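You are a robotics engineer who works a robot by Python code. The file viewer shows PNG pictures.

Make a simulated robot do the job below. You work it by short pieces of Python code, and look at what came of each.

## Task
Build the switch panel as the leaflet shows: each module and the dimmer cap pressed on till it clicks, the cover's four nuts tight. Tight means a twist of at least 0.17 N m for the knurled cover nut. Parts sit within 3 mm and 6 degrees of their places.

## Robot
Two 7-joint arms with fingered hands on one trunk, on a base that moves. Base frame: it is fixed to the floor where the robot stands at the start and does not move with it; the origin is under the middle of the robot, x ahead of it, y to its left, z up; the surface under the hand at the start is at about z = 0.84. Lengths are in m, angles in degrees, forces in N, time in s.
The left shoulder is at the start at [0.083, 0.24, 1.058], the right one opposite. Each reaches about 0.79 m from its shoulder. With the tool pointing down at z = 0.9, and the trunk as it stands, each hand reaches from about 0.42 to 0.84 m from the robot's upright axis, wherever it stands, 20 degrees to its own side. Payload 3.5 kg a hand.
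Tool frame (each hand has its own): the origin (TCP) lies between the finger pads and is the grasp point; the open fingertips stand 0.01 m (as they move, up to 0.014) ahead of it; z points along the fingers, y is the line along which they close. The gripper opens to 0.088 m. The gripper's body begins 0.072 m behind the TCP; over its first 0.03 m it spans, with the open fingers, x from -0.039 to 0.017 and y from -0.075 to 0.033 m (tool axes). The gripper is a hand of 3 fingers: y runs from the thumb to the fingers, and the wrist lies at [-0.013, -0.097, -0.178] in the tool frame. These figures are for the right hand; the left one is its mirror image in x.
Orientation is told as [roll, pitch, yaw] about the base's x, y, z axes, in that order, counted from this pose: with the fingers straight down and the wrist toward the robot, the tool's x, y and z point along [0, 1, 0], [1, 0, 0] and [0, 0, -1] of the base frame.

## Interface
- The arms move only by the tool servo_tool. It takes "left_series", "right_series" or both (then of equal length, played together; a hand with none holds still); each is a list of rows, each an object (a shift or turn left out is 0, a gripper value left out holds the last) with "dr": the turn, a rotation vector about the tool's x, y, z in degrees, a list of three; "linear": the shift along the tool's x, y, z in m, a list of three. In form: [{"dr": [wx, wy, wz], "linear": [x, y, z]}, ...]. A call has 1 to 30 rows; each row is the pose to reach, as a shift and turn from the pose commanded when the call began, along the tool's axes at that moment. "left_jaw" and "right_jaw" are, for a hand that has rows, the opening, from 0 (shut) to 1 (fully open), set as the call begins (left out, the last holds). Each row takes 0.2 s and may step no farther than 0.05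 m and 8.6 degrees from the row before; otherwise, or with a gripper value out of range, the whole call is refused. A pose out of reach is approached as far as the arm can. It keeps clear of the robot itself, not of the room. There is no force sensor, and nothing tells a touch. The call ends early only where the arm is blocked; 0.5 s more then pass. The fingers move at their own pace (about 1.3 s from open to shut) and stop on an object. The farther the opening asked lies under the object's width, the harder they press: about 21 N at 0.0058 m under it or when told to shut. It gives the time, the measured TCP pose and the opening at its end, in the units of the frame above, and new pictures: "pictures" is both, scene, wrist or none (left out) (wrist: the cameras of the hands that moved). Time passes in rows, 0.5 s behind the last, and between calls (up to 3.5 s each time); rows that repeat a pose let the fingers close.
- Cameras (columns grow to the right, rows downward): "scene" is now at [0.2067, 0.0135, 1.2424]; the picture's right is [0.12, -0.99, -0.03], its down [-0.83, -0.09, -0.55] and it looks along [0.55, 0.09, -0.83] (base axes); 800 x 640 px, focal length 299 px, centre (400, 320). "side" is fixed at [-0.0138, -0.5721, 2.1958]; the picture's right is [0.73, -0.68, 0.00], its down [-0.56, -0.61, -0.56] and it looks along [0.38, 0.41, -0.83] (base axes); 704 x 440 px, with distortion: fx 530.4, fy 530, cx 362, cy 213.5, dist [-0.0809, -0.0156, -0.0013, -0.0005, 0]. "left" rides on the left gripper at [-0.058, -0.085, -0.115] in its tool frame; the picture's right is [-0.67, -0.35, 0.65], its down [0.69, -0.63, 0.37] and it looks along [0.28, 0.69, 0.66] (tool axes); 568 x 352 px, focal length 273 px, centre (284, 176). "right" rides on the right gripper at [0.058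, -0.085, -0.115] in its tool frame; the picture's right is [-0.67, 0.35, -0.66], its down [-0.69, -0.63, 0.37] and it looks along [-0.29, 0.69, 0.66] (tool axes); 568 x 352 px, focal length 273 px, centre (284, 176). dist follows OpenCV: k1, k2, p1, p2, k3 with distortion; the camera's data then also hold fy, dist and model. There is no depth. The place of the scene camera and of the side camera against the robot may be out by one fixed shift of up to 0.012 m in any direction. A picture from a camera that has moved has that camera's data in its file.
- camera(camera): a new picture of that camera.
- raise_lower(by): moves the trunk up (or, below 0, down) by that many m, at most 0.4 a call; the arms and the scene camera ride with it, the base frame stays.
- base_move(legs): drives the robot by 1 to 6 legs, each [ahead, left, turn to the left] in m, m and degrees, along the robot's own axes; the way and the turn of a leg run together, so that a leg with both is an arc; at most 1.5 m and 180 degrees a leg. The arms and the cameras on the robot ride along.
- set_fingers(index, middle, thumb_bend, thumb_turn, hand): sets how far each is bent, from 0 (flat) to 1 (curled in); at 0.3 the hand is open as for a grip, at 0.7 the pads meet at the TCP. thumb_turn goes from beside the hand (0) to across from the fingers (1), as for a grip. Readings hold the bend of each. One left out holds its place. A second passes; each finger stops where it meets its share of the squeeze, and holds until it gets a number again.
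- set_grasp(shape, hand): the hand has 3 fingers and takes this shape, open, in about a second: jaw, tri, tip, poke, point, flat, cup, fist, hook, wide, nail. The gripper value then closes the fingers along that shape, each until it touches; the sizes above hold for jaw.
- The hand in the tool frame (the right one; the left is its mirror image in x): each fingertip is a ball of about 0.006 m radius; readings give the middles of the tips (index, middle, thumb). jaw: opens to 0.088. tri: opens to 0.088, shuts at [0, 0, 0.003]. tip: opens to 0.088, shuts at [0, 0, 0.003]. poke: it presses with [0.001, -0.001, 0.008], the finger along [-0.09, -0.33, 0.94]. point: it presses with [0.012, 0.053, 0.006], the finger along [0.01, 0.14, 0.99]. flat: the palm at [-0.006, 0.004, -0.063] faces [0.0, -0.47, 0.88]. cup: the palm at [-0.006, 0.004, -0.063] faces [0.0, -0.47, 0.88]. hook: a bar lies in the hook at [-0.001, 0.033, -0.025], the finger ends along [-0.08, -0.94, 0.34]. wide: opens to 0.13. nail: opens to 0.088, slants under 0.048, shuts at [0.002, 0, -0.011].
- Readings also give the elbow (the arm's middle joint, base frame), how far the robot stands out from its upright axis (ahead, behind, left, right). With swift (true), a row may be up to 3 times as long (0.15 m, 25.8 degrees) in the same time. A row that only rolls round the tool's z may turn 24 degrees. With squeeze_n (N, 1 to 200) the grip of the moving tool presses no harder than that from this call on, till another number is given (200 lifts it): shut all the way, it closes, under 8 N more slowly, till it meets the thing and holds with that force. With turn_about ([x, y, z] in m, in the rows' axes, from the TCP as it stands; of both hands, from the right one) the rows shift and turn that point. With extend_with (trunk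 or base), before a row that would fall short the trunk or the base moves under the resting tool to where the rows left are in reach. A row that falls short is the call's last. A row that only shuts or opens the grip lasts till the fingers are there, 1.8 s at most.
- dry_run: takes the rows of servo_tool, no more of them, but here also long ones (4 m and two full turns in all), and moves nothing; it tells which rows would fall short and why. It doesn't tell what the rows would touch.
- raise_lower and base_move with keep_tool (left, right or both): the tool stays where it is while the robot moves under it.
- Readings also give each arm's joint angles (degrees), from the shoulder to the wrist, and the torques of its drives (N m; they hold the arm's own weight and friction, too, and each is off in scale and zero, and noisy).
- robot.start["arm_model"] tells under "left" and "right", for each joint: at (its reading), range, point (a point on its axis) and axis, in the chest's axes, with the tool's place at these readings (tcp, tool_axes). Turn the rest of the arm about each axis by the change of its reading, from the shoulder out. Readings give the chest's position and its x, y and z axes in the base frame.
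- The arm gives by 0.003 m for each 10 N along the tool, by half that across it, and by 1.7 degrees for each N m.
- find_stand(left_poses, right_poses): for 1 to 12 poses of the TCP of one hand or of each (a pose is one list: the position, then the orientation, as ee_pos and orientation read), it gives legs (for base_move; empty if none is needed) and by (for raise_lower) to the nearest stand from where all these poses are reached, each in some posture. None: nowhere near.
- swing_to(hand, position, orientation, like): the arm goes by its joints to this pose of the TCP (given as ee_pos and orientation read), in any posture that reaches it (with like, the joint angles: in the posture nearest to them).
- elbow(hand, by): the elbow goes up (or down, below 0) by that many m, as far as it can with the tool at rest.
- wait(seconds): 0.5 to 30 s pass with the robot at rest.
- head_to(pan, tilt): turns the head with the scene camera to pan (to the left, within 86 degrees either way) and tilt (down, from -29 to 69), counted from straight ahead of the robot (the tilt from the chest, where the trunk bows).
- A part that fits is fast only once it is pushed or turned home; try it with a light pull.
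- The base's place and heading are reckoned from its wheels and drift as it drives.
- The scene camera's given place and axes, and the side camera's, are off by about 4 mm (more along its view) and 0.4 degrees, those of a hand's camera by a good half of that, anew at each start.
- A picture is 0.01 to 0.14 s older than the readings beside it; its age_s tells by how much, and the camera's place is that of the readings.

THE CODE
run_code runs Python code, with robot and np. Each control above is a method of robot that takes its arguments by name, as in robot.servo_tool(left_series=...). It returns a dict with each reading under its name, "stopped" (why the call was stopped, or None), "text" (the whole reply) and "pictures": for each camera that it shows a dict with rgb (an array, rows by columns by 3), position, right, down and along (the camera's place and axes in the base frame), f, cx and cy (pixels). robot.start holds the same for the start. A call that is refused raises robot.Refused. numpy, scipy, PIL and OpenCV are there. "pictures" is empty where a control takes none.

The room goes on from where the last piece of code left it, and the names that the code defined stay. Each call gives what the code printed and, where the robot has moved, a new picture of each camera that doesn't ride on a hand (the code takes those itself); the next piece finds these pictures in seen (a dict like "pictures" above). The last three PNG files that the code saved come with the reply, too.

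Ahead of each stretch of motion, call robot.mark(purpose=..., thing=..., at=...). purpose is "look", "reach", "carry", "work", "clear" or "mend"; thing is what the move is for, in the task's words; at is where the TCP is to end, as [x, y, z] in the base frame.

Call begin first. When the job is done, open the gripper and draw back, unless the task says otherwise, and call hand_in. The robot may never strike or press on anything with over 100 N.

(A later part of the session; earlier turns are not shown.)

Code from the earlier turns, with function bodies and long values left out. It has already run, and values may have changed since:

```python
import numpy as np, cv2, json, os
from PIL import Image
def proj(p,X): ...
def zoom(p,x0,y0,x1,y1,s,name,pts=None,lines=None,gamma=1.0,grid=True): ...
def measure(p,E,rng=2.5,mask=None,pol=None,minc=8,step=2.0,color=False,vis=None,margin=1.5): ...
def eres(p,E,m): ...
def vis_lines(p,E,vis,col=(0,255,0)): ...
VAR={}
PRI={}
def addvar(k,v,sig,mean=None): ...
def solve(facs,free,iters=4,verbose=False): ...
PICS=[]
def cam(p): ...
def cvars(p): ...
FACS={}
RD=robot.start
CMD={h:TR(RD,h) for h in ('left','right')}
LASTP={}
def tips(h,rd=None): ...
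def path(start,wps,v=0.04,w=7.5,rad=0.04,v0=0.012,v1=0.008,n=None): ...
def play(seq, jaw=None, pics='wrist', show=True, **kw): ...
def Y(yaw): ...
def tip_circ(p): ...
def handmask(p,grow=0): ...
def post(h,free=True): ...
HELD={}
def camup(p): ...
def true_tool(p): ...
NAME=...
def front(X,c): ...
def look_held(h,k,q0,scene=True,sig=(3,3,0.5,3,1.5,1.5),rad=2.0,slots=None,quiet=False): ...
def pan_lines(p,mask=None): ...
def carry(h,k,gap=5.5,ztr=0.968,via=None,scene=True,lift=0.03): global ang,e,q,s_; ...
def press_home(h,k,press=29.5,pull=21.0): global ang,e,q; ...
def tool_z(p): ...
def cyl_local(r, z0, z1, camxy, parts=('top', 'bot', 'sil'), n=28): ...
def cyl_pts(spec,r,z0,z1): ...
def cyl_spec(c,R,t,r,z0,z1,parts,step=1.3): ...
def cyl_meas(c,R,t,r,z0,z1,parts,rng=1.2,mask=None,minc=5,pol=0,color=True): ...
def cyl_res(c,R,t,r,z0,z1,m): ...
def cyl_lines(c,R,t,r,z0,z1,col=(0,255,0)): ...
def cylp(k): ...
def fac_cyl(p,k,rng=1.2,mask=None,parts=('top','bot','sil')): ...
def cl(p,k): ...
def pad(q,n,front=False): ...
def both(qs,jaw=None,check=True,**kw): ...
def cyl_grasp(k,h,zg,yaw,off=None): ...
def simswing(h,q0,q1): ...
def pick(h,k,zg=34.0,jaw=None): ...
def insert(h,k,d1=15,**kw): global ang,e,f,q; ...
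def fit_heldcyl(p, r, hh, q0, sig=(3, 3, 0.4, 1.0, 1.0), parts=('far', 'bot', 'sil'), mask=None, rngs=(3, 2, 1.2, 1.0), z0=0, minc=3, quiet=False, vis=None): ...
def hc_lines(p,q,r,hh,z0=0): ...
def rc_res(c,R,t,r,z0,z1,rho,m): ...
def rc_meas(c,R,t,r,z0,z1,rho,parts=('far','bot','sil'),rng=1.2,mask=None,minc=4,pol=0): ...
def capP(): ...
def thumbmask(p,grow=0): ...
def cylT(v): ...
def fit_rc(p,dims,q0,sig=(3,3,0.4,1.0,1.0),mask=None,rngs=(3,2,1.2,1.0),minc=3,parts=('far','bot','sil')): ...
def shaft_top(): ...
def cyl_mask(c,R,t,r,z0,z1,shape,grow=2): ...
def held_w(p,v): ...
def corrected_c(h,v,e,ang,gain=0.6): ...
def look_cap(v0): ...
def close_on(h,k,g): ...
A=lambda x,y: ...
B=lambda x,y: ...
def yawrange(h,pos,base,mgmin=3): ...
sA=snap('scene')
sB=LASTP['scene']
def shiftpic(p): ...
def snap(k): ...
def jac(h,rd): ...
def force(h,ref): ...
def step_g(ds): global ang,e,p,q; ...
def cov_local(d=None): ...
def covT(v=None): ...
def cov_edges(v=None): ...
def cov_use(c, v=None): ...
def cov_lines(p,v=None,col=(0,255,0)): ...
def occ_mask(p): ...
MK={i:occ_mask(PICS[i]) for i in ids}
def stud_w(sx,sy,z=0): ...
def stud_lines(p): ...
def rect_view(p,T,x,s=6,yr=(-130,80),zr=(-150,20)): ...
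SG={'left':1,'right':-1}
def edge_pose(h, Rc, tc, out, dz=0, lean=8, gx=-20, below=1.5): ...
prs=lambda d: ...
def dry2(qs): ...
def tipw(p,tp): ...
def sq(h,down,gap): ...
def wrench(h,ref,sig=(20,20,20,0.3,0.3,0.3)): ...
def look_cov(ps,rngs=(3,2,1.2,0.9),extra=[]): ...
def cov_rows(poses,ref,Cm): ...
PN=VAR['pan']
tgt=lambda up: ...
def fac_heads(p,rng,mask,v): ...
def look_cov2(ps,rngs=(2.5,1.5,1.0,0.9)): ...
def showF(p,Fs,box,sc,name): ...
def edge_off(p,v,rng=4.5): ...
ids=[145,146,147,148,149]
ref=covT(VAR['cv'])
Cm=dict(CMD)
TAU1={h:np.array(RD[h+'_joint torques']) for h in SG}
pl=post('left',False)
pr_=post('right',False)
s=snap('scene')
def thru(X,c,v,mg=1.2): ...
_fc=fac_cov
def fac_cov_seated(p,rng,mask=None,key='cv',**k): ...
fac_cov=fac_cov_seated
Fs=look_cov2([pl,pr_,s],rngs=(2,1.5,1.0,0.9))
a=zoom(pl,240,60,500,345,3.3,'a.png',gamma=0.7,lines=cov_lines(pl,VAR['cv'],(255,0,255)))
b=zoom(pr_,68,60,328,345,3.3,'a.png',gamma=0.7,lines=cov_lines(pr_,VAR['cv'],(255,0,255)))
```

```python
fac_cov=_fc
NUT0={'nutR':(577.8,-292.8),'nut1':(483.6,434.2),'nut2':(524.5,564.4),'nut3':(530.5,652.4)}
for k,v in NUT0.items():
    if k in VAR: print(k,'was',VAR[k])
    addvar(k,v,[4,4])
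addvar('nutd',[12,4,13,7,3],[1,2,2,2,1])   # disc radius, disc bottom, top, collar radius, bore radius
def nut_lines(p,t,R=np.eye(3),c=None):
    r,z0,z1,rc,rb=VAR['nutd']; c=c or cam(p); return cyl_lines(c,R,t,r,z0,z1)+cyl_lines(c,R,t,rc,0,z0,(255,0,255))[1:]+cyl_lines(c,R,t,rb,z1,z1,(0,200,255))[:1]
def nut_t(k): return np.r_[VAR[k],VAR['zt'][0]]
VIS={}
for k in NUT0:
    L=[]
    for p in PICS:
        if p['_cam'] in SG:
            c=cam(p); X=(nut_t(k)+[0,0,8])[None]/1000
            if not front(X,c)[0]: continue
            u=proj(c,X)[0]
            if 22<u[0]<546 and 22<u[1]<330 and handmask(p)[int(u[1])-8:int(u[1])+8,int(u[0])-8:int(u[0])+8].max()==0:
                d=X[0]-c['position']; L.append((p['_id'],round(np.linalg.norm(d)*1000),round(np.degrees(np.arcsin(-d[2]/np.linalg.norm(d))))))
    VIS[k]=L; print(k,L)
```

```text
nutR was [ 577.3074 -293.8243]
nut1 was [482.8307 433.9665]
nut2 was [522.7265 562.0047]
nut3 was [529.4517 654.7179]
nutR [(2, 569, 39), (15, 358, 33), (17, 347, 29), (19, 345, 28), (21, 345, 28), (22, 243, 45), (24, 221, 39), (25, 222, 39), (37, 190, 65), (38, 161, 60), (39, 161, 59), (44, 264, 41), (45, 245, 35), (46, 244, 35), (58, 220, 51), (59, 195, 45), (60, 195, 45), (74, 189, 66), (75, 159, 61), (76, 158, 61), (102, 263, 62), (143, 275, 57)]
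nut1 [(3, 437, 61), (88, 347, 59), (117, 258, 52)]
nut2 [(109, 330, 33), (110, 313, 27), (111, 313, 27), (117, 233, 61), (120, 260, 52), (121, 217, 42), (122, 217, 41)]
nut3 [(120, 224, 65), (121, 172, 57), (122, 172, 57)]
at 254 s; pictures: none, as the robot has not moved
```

```python
def nutzoom(items,name='a.png',w=26,sc=8.5,nc=4):
    ims=[]
    for k,i in items:
        p=PICS[i]; u=proj(cam(p),(nut_t(k)+[0,0,8])[None]/1000)[0]; x0=int(np.clip(u[0]-w,0,568-2*w)); y0=int(np.clip(u[1]-w,0,352-2*w))
        ims.append(zoom(p,x0,y0,x0+2*w,y0+2*w,sc,name,lines=nut_lines(p,nut_t(k)),gamma=0.7))
    ims+=[0*ims[0]]*(-len(ims)%nc); Image.fromarray(np.vstack([np.hstack(ims[i:i+nc]) for i in range(0,len(ims),nc)])).save(name)
IT=[('nutR',24),('nutR',38),('nutR',45),('nutR',59),('nutR',143),('nut1',117),('nut2',110),('nut2',117),('nut2',120),('nut2',121),('nut3',120),('nut3',121)]
import io,contextlib
with contextlib.redirect_stdout(io.StringIO()): nutzoom(IT)
```

```text
at 254 s; pictures: a.png
```

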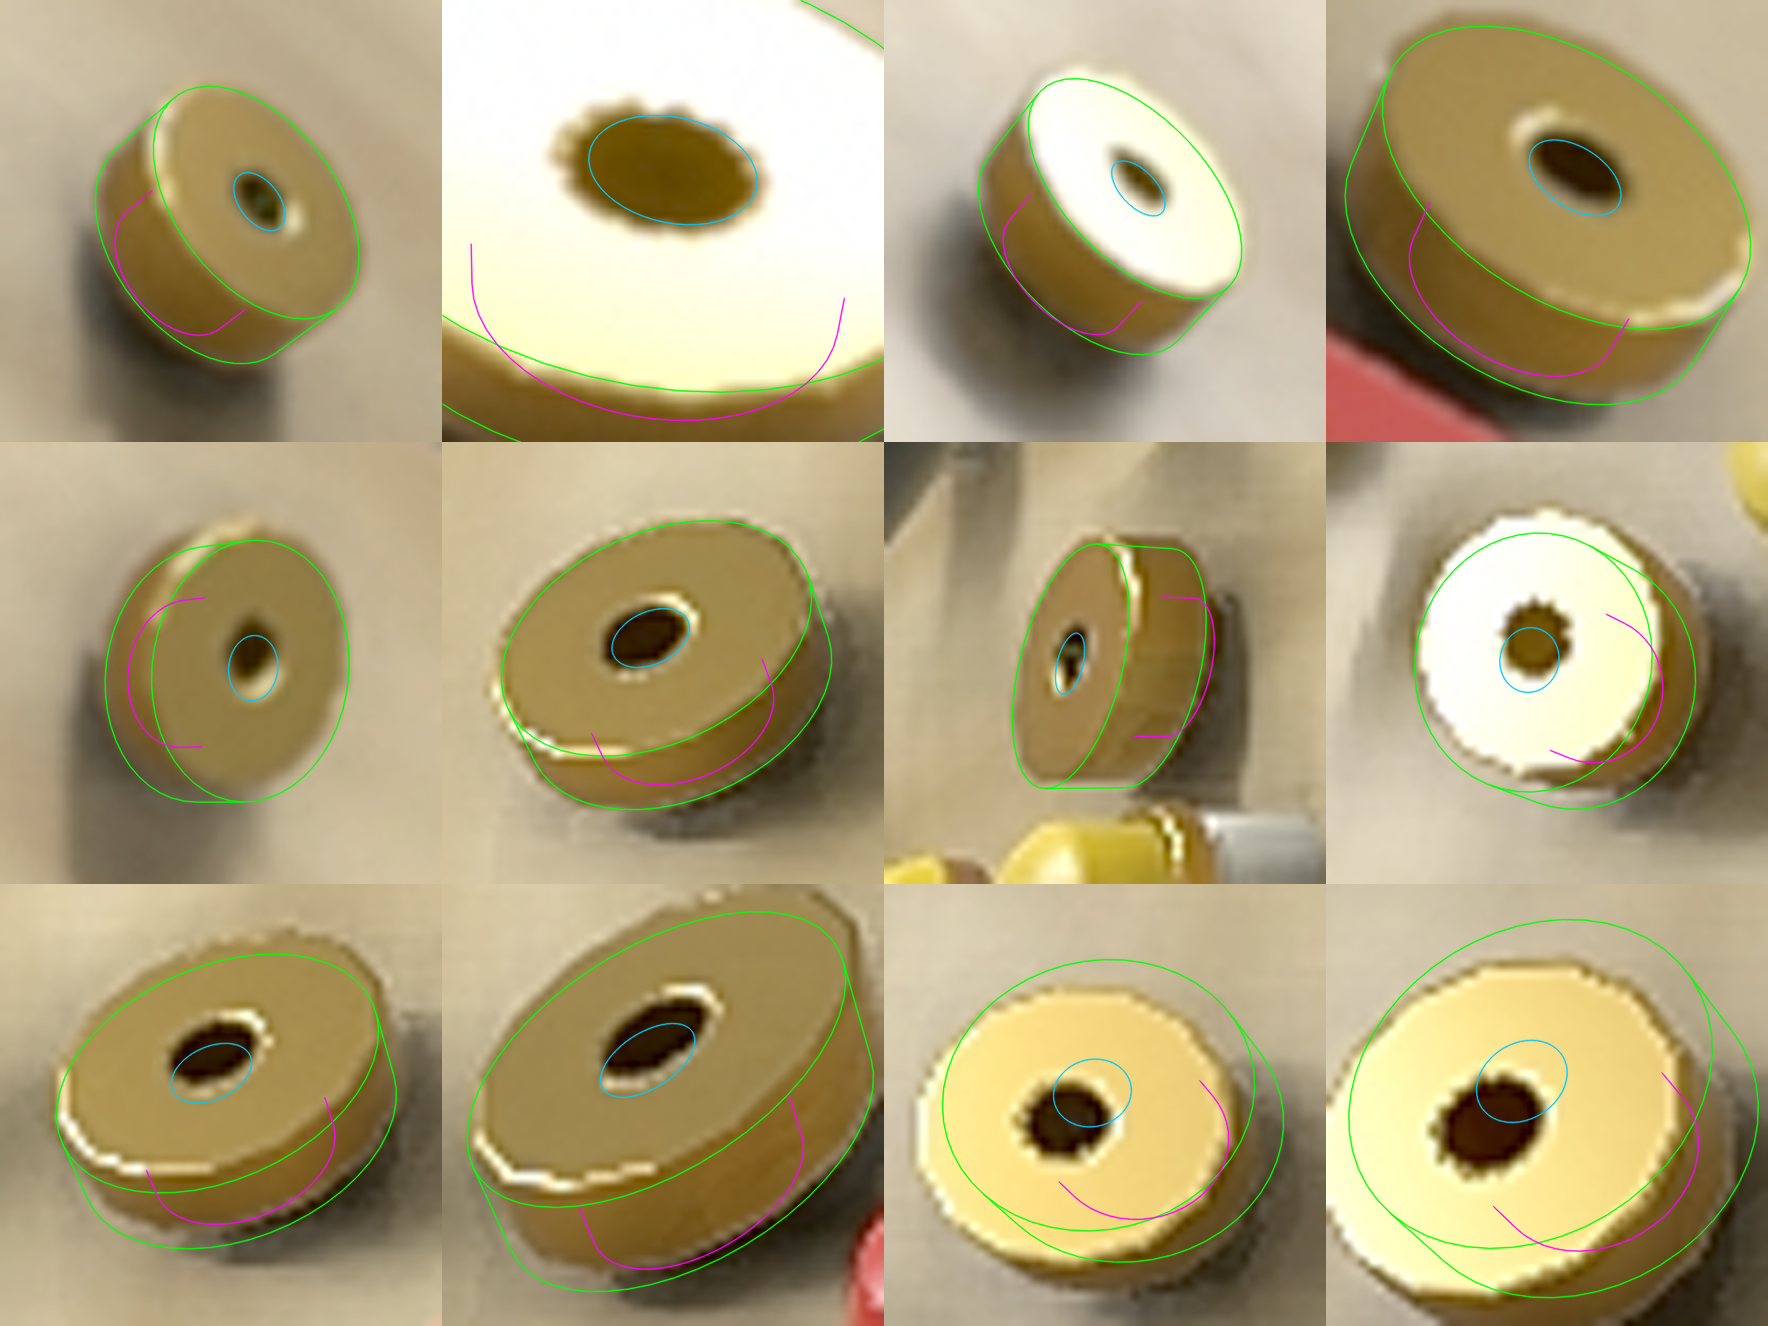

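```python
VAR['nut2'][:]=[524.0,562.8]; VAR['nut3'][:]=[531.3,655.3]; RHO=0.6
def fac_nut(p,k,rng,mask=None,t=None,parts=('far','bot','sil')):
    tf=t or (lambda: (np.eye(3),nut_t(k))); r,z0,z1=VAR['nutd'][:3]
    m=rc_meas(cam(p),*tf(),r,z0,z1,RHO,parts=parts,rng=rng,mask=mask,minc=10)
    F=dict(vars=cvars(p)+[k,'nutd'],f=lambda: rc_res(cam(p),*tf(),*VAR['nutd'][:3],RHO,m),sig=0.9,m=m,p=p,c=max(0.4,rng/3)); return F
IT2=IT+[('nutR',22),('nutR',58),('nutR',75),('nut2',109),('nut1',88),('nut3',122)]
for rg in(3,2,1.3,1.0):
    Fs=[fac_nut(PICS[i],k,rg,handmask(PICS[i])) for k,i in IT2]; solve(Fs,list(NUT0)+['nutd']+['n%d'%i for i in(117,120,121,122,143)])
print({k:VAR[k].round(1).tolist() for k in NUT0},VAR['nutd'].round(2),[(len(F['m']['S']),round(float(np.std(F['f']())),2)) for F in Fs])
with contextlib.redirect_stdout(io.StringIO()): nutzoom(IT,w=32,sc=6.9)
# low views for the collar
ims=[]
for k,i in[('nutR',21),('nut2',110),('nutR',45)]:
    p=PICS[i]; u=proj(cam(p),(nut_t(k)+[0,0,5])[None]/1000)[0]; ims.append(zoom(p,int(u[0])-20,int(u[1])-20,int(u[0])+20,int(u[1])+20,14,'b.png',gamma=0.45))
Image.fromarray(np.hstack([cv2.resize(x,(560,560)) for x in ims])).save('b.png')
zoom(pr_,0,0,568,352,2.5,'c.png');
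```

```text
{'nutR': [577.2, -292.8], 'nut1': [484.3, 435.0], 'nut2': [524.4, 562.7], 'nut3': [531.6, 655.9]} [11.92  3.83 14.29  7.    3.  ] [(74, 0.29), (47, 0.57), (64, 0.47), (80, 0.49), (30, 0.7), (59, 0.3), (58, 0.34), (69, 0.28), (59, 0.34), (69, 0.34), (63, 0.28), (91, 0.32), (54, 0.29), (52, 0.54), (63, 0.44), (52, 0.27), (42, 0.28), (95, 0.35)]
b.png origin 366 301 scale 14
b.png origin 145 294 scale 14
b.png origin 216 49 scale 14
c.png origin 0 0 scale 2.5
at 254 s; pictures: a.png, b.png, c.png
```

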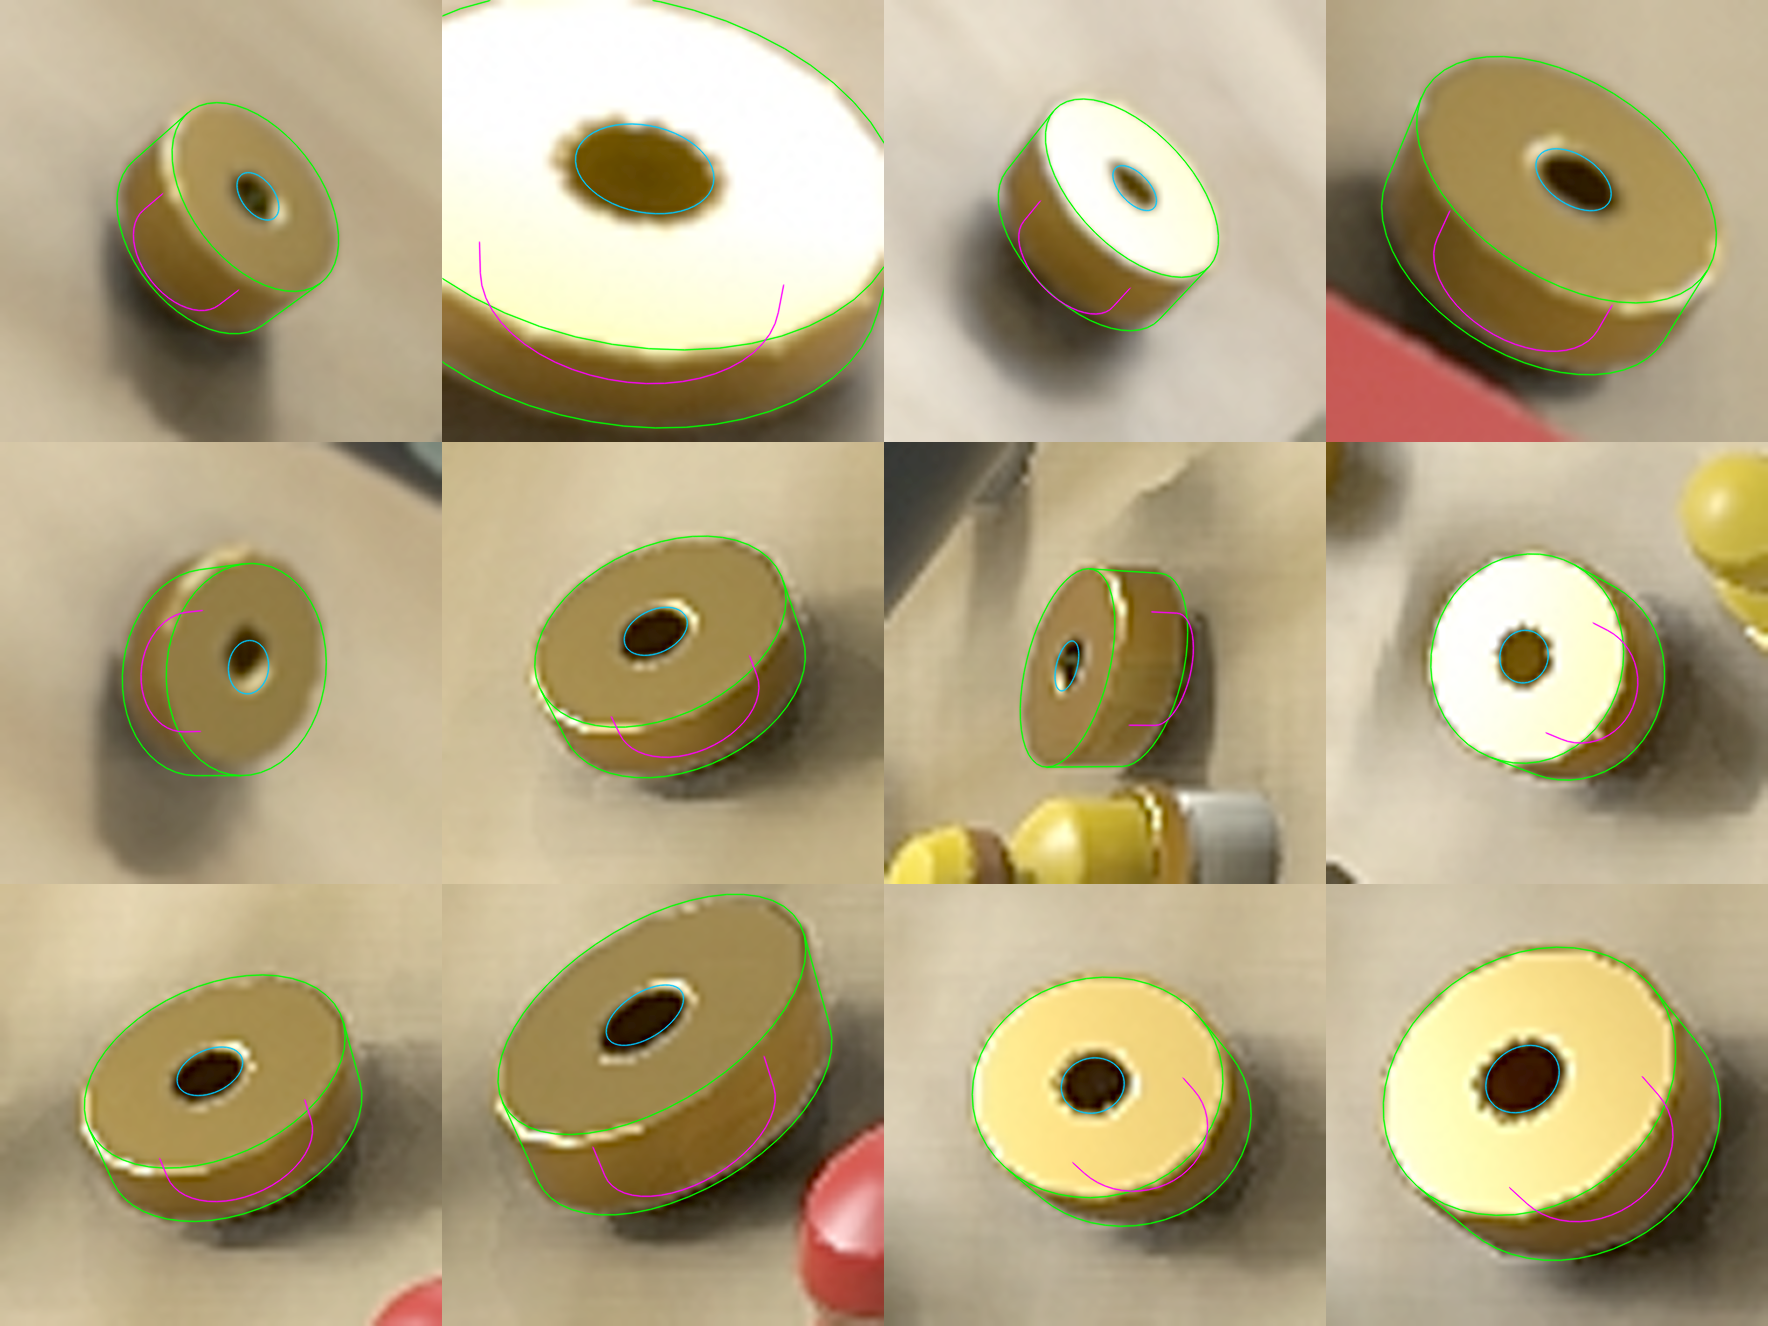

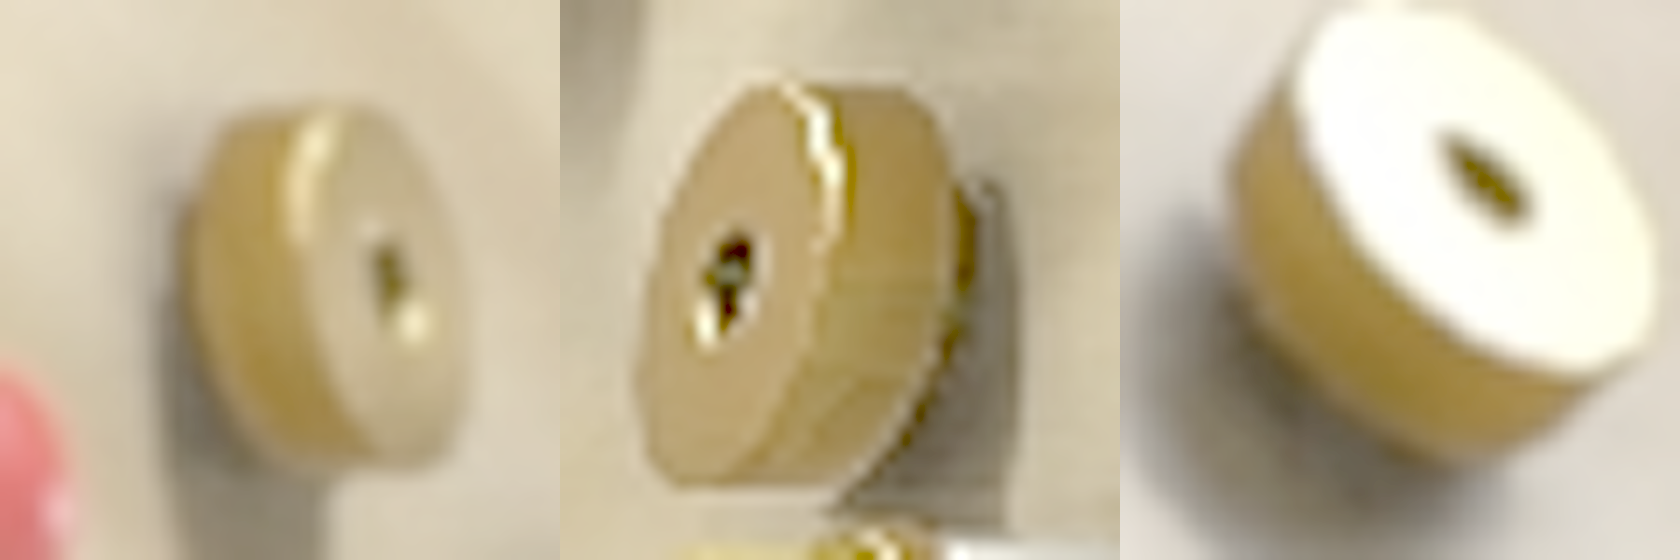

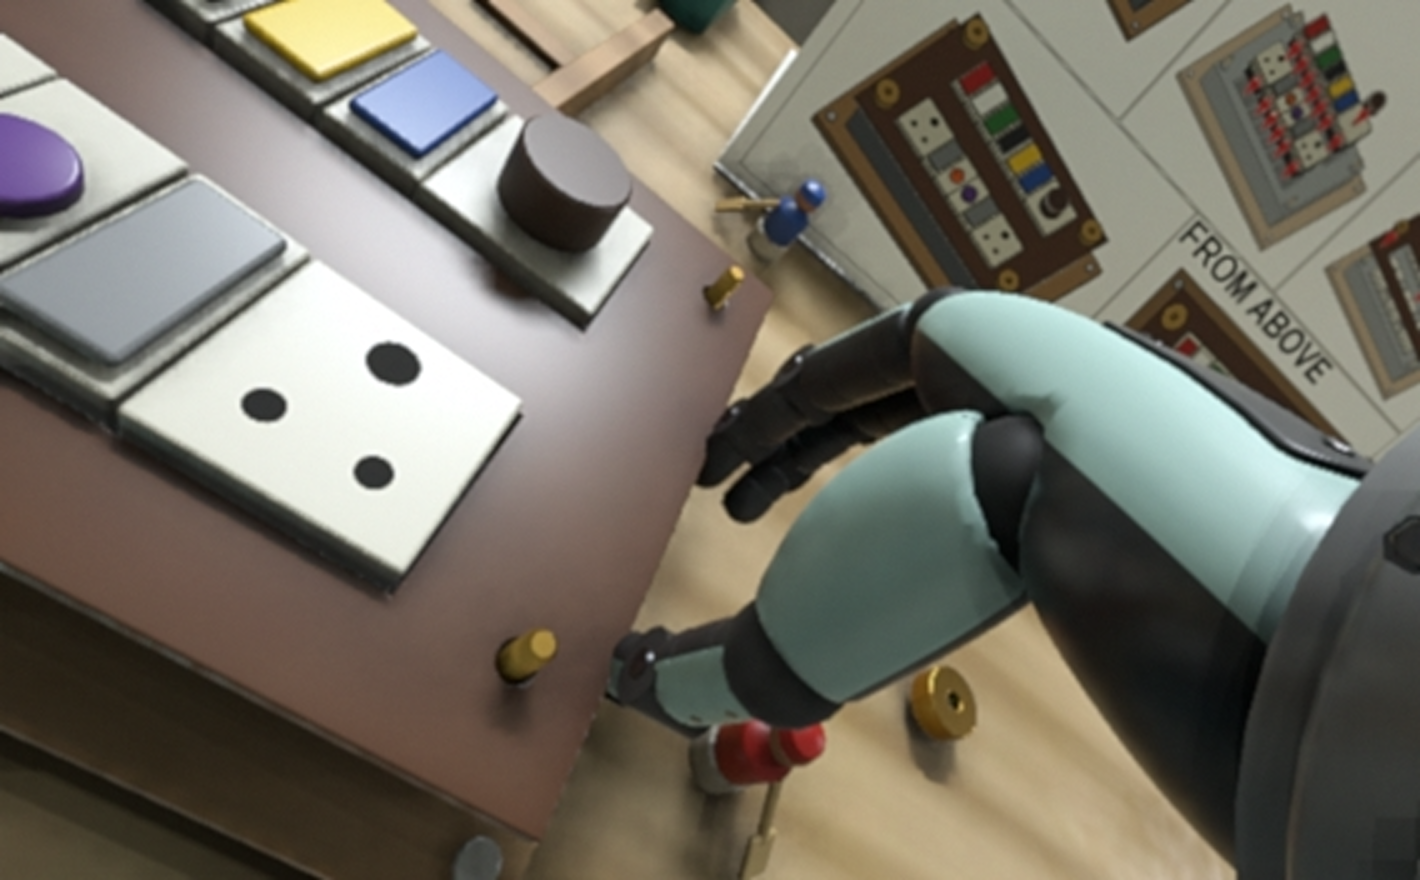

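```python
VAR['nutd'][:]=[11.9,4.0,14.1,8,3.2]
NOFF={'right':np.array([-0.8,0.3]),'left':np.array([1.0,0.3])}; ZG=13.0
def nut_grasp(k,h,yaw,up=0,zg=None):
    R=Y(yaw); return (nut_t(k)+[0,0,(zg or ZG)+up]-R@np.r_[NOFF[h],0])/1000,R
NAME.update({k:'cover nut' for k in NUT0})
YAW={'left':0,'right':25}; K={'left':'nut1','right':'nutR'}; qs={}
for h in SG:
    c=CMD[h]; s_=SG[h]; hv=nut_grasp(K[h],h,YAW[h],up=30)
    w=[(c[0]+[0,s_*0.016,0.001],c[1]),(c[0]+[0,s_*0.028,0.035],c[1]),(np.r_[hv[0][:2],0.925],hv[1]),hv]
    qs[h]=[(c[0]+[0,s_*0.005,0.001],c[1])]+path((c[0]+[0,s_*0.005,0.001],c[1]),w,v=0.04,rad=0.02,v0=0.012,v1=0.007)
n=max(len(x) for x in qs.values()); print({h:len(x) for h,x in qs.items()})
for h in SG: print([(p_[0]*1000).round(0).tolist() for p_ in qs[h]])
print(dry2({h:pad(x,n) for h,x in qs.items()}))
```

```text
{'left': 13, 'right': 10}
[[531.0, 122.0, 896.0], [531.0, 134.0, 902.0], [530.0, 149.0, 926.0], [524.0, 188.0, 929.0], [518.0, 227.0, 929.0], [511.0, 266.0, 928.0], [505.0, 305.0, 927.0], [499.0, 344.0, 927.0], [492.0, 383.0, 926.0], [487.0, 416.0, 925.0], [484.0, 434.0, 910.0], [484.0, 434.0, 893.0], [484.0, 434.0, 884.0]]
[[532.0, -161.0, 898.0], [532.0, -173.0, 905.0], [534.0, -188.0, 929.0], [542.0, -209.0, 931.0], [553.0, -235.0, 929.0], [564.0, -262.0, 927.0], [572.0, -282.0, 924.0], [576.0, -292.0, 910.0], [577.0, -292.0, 893.0], [577.0, -292.0, 884.0]]
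every row is in reach
left fingertips at the last pose, as now bent (base frame): [[0.511, 0.429, 0.881], [0.511, 0.443, 0.881], [0.457, 0.434, 0.881]]
right fingertips at the last pose, as now bent (base frame): [[0.599, -0.276, 0.879], [0.605, -0.289, 0.88], [0.551, -0.304, 0.88]]
at 254 s; pictures: scene, side
```

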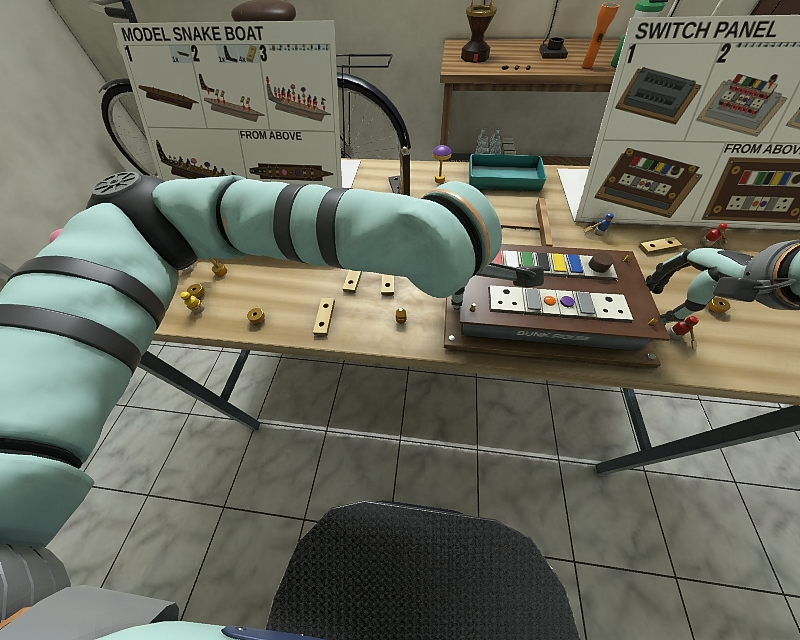

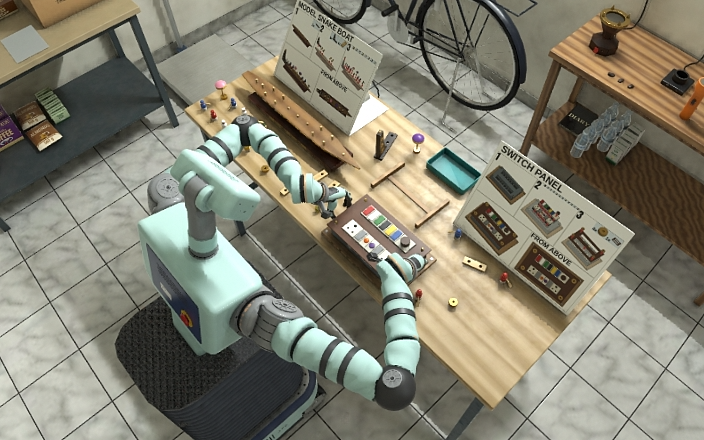

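```python
for h in SG: qs[h][0]=(qs[h][0][0]+[0,SG[h]*0.002,0],qs[h][0][1])
robot.mark(purpose='reach',thing='cover nut',at=list(nut_grasp('nutR','right',25)[0]))
both(qs,check=False)
PH={h:post(h) for h in SG}; s=snap('scene')
def see_nut(h,k,rngs=(4,2.5,1.5,1.0)):
    p=LASTP[h]; old=VAR[k].copy(); addvar(k,old,[4,4]); mk=handmask(p)
    for rg in rngs: F=fac_nut(p,k,rg,mk); solve([F],[k])
    print(k,VAR[k].round(1),'was',old.round(1),'n',len(F['m']['S']),'rms %.2f'%np.std(F['f']()))
    u=proj(cam(p),(nut_t(k)+[0,0,8])[None]/1000)[0]; x0=int(np.clip(u[0]-90,0,388)); y0=int(np.clip(u[1]-100,0,172))
    return zoom(p,x0,y0,x0+180,y0+180,4.5,'a.png',lines=nut_lines(p,nut_t(k))+tip_circ(p),gamma=0.8)
Image.fromarray(np.hstack([see_nut(h,K[h]) for h in SG])).save('a.png')
mk=np.zeros(s['_g'].shape,np.uint8); VAR['cv'][:]=np.r_[tgt(0)[0]*1000,PN[3],0,0]; PRI['cv']=(VAR['cv'].copy(),np.array([1,1,1,0.4,0.2,0.2]))
for rg in(1.2,0.9): Fs=[fac_cov_seated(s,rg,mk)]+fac_heads(s,rg,mk,VAR['cv']); solve(Fs,['cv','n%d'%s['_id']])
print((VAR['cv']-np.r_[tgt(0)[0]*1000,PN[3],0,0]).round(2))
zoom(s,440,225,700,365,6,'b.png',lines=vis_lines(cam(s),cov_edges(VAR['cv'])[:4],front,(255,0,255)));
```

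```text
t257.3 left [483.8 433.6 884.5] [-0.2 -0.2 -0.1] err [-0.2 -0.4  0.9] [-0.2 -0.2 -0.1] w 42.1 q [ 55 105 -45 142  77 -68  90]
t257.3 right [ 576.4 -290.4  883.3] [-0.1 -0.3 24.9] err [-0.1  1.8 -0.3] [ 0.  -0.3 -0.1] w 42.3 q [ 49 102 -44 100 121 -48  -1]
nut1 [483.7 434.8] was [484.3 435. ] n 57 rms 0.31
a.png origin 238 138 scale 4.5
nutR [ 577.7 -292.3] was [ 577.2 -292.8] n 46 rms 0.27
a.png origin 152 137 scale 4.5
[ 0.39 -0.48  0.85  0.04 -0.04 -0.01]
b.png origin 440 225 scale 6
at 257 s; pictures: scene, side, a.png, b.png
```

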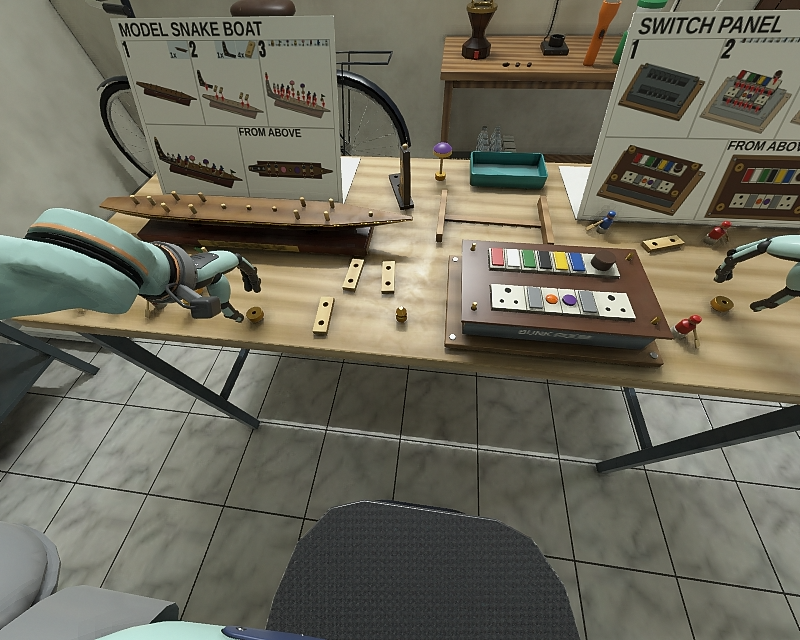

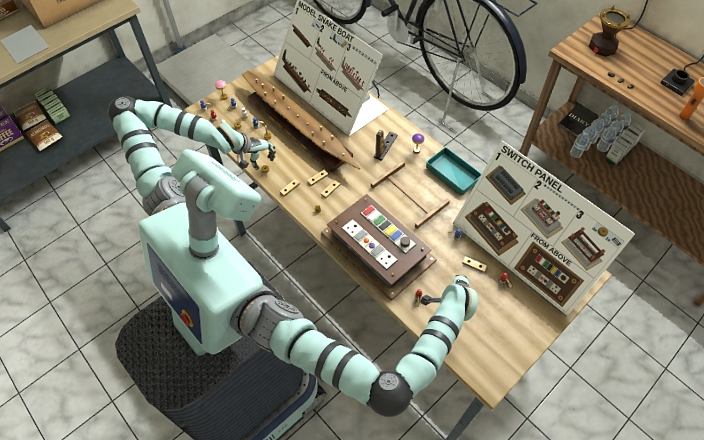

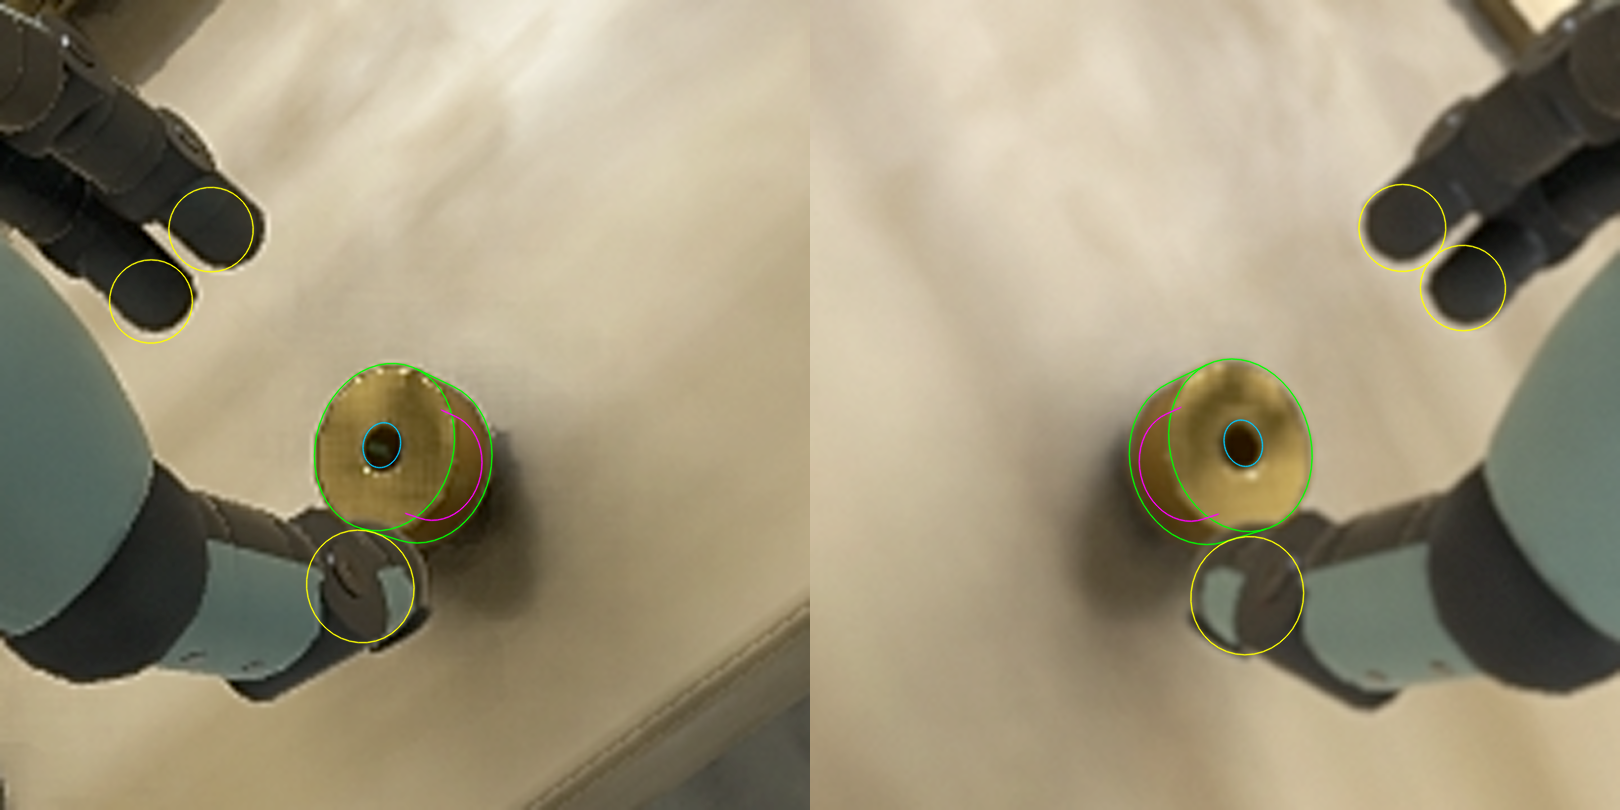

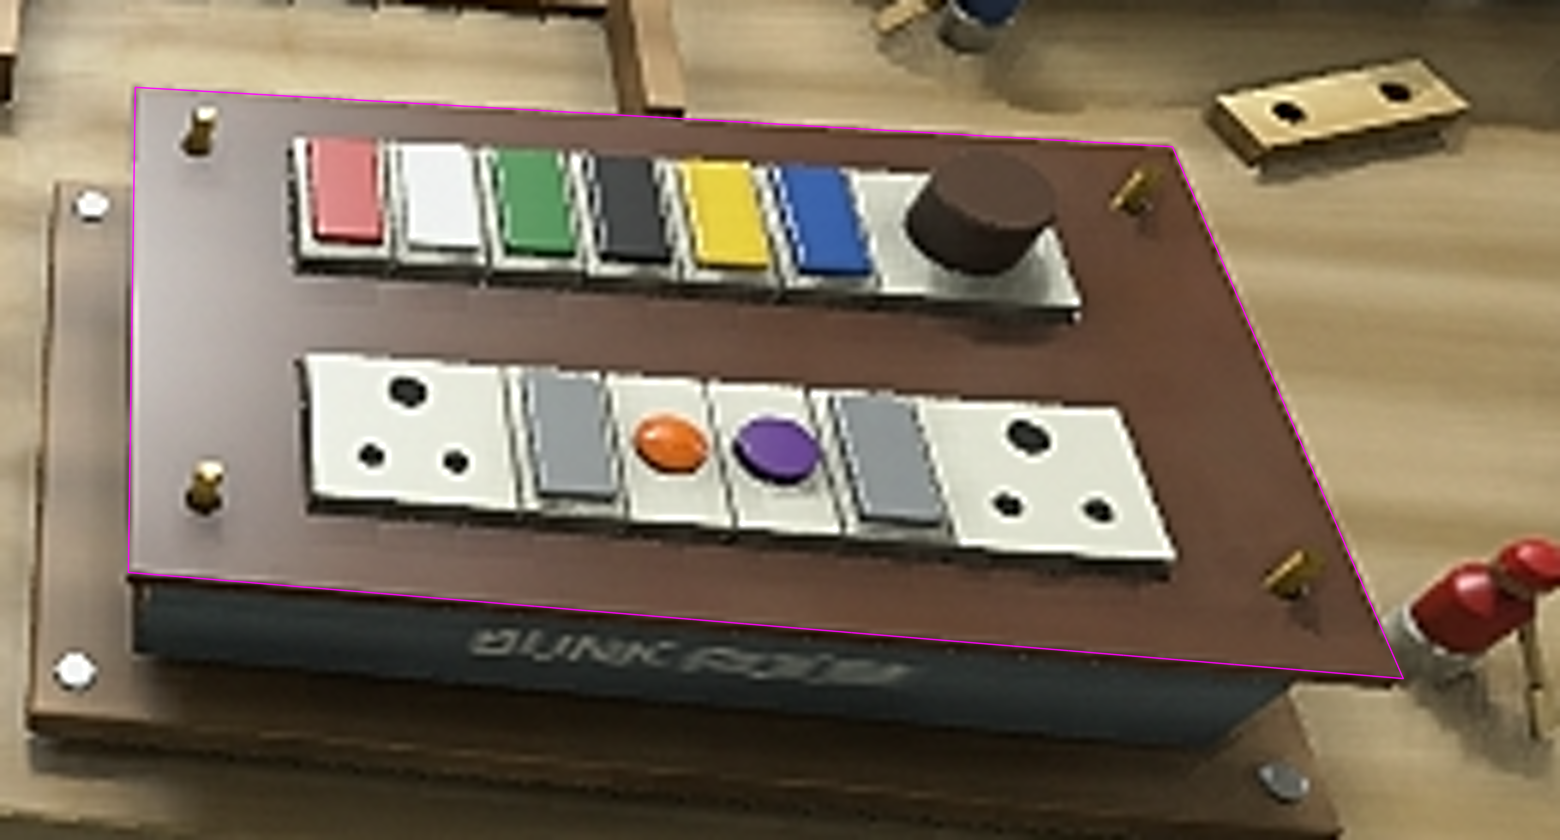

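```python
ZB={'left':1.0,'right':0.3}
def nut_down(hs,jaw=0.42):
    g={h:nut_grasp(K[h],h,YAW[h],up=-ZB[h]) for h in hs}
    robot.mark(purpose='reach',thing='cover nut',at=list(g[hs[-1]][0]))
    both({h:path(CMD[h],[g[h]],v=0.013,v0=0.01,v1=0.004,n=4) for h in hs},jaw={h:jaw for h in hs})
    out={}; ims=[]
    for h in hs:
        p=post(h); k=K[h]; old=VAR[k].copy(); ims.append(see_nut(h,k,rngs=(2.5,1.5,1.0))); R,t=true_tool(p); q0=R.T@(nut_t(k)-t); print(h,'nut in hand',q0.round(1)); out[h]=q0
        if np.linalg.norm(VAR[k]-old)>2.2: Image.fromarray(np.hstack(ims)).save('a.png'); raise RuntimeError('not as expected')
    Image.fromarray(np.hstack(ims)).save('a.png'); return out
def ndims(): return (*VAR['nutd'][:3],RHO)
def held_show(h,v,extra=[]):
    p=LASTP[h]; x0=238 if h=='left' else 190
    return zoom(p,x0,170,x0+140,310,6,'b.png',lines=nut_lines(p,cylT(v)[1],cylT(v)[0],camup(p))+extra,gamma=0.7)
Q0=nut_down(['left','right'])
```

```text
t258.4 left [483.  432.8 853.8] [-0.2 -0.2 -0.1] err [-0.4 -1.   1.2] [-0.2 -0.2 -0.1] w 35.7 q [ 51 102 -47 142  69 -67  93]
t258.4 right [ 576.3 -291.   852.6] [-0.1 -0.2 24.9] err [-0.7  0.7 -0.7] [-0.  -0.2 -0.1] w 37.2 q [ 51 100 -50 100 119 -43  -3]
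nut1 [484.2 434.5] was [483.7 434.8] n 53 rms 0.40
a.png origin 207 126 scale 4.5
left nut in hand [  1.1   1.  -12.8]
nutR [ 577.5 -292.1] was [ 577.7 -292.3] n 39 rms 0.29
a.png origin 182 125 scale 4.5
right nut in hand [ -0.3  -0.4 -11.8]
at 258 s; pictures: scene, side, a.png
```

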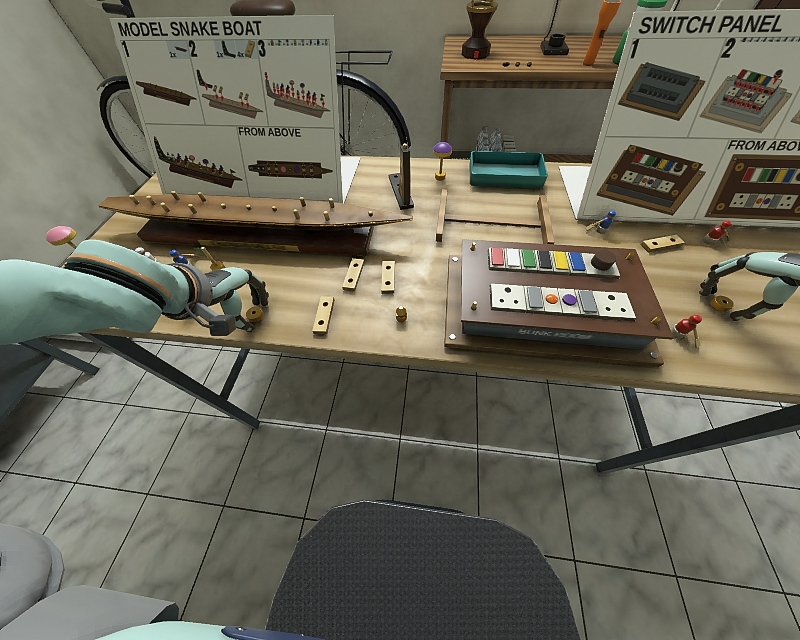

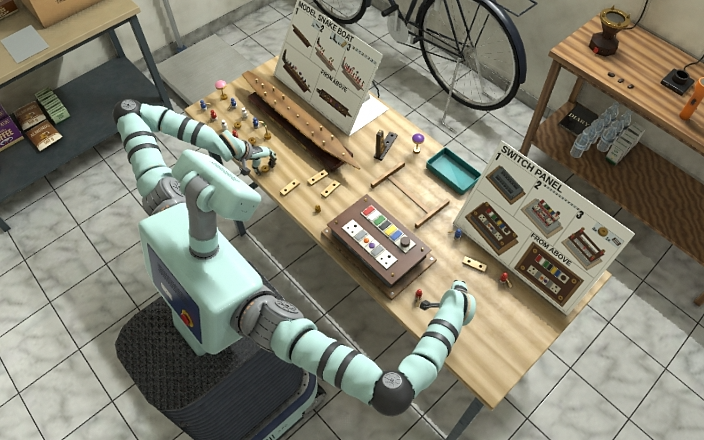

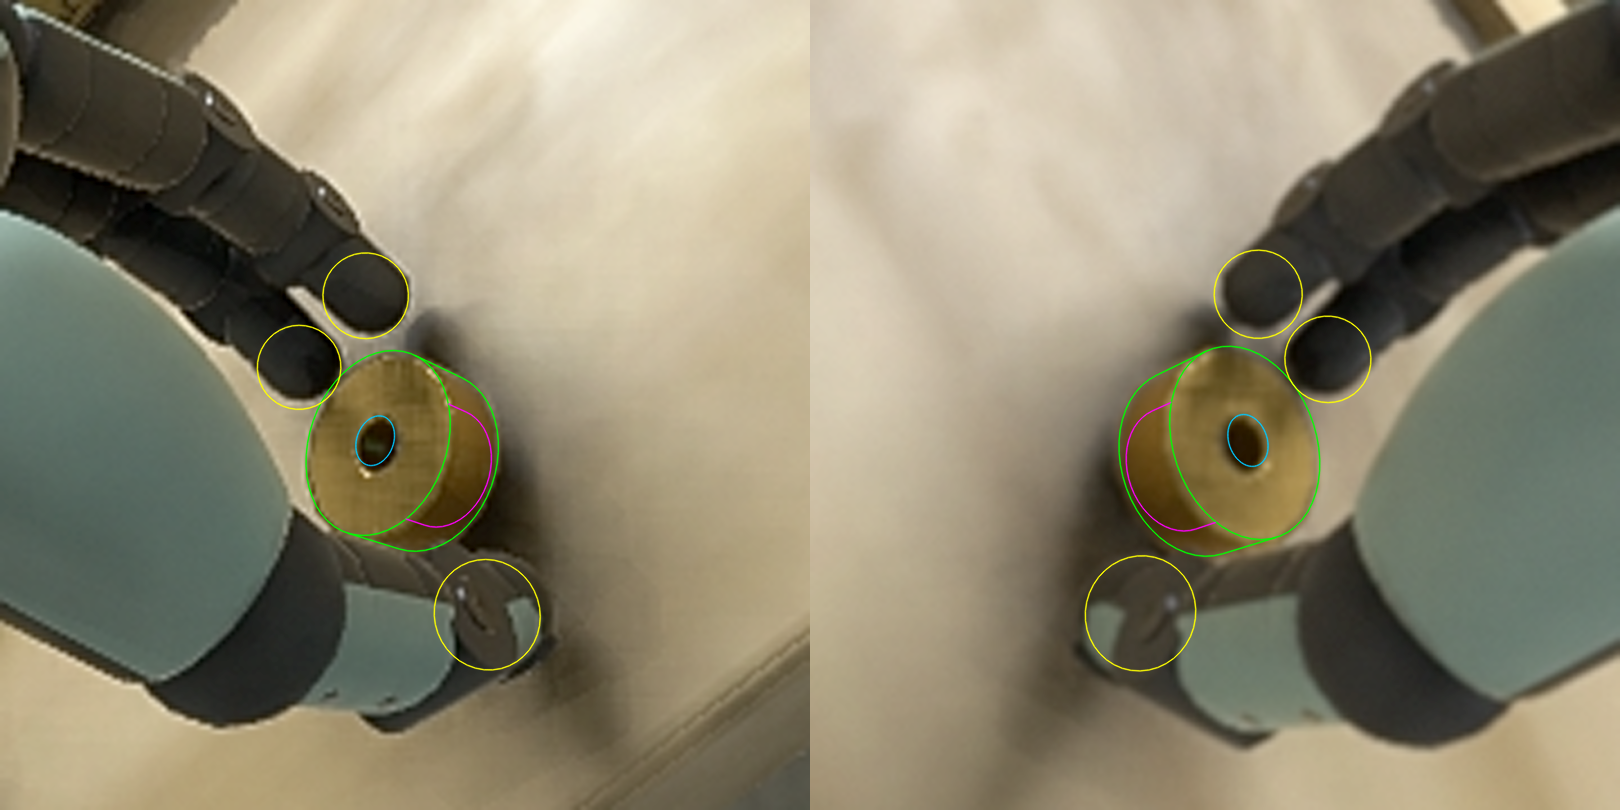

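```python
def nut_close(hs,Q0,sq=16):
    play({h:[CMD[h]] for h in hs},jaw=0.0,squeeze_n=sq); ims=[]
    for h in hs:
        p=post(h); print(h,tips(h).round(1).tolist(),RD[h+'_bend'])
        HELD[h],F=fit_rc(p,ndims(),np.r_[Q0[h]+[-1.5,0,0],0,0],sig=(3,3,0.4,0.5,0.5),minc=8); ims.append(held_show(h,HELD[h],tip_circ(p)))
    Image.fromarray(np.hstack(ims)).save('b.png')
nut_close(['left','right'],Q0)
```

```text
t260.0 left [482.8 432.9 853.8] [-0.2 -0.2 -0.1] err [-0.6 -0.9  1.2] [-0.2 -0.2 -0.1] w 16.6 q [ 51 102 -47 142  69 -67  93]
t260.0 right [ 576.2 -291.   852.7] [-0.1 -0.2 24.9] err [-0.8  0.7 -0.6] [-0.  -0.2 -0.1] w 18.1 q [ 51 100 -50 100 119 -43  -3]
left [[-6.1, 13.9, 2.9], [9.2, 15.0, 2.2], [0.5, -14.6, 1.7]] [0.63, 0.61, 0.63, 1.0]
held [  1.6    1.55 -12.74  -0.01  -0.  ] n 48 rms 0.35
b.png origin 238 170 scale 6
right [[4.7, 13.9, 3.2], [-8.3, 14.4, 2.9], [1.2, -15.5, 1.9]] [0.63, 0.63, 0.61, 1.0]
held [  0.29  -0.94 -11.76  -0.01   0.05] n 41 rms 0.33
b.png origin 190 170 scale 6
at 260 s; pictures: scene, side, b.png
```

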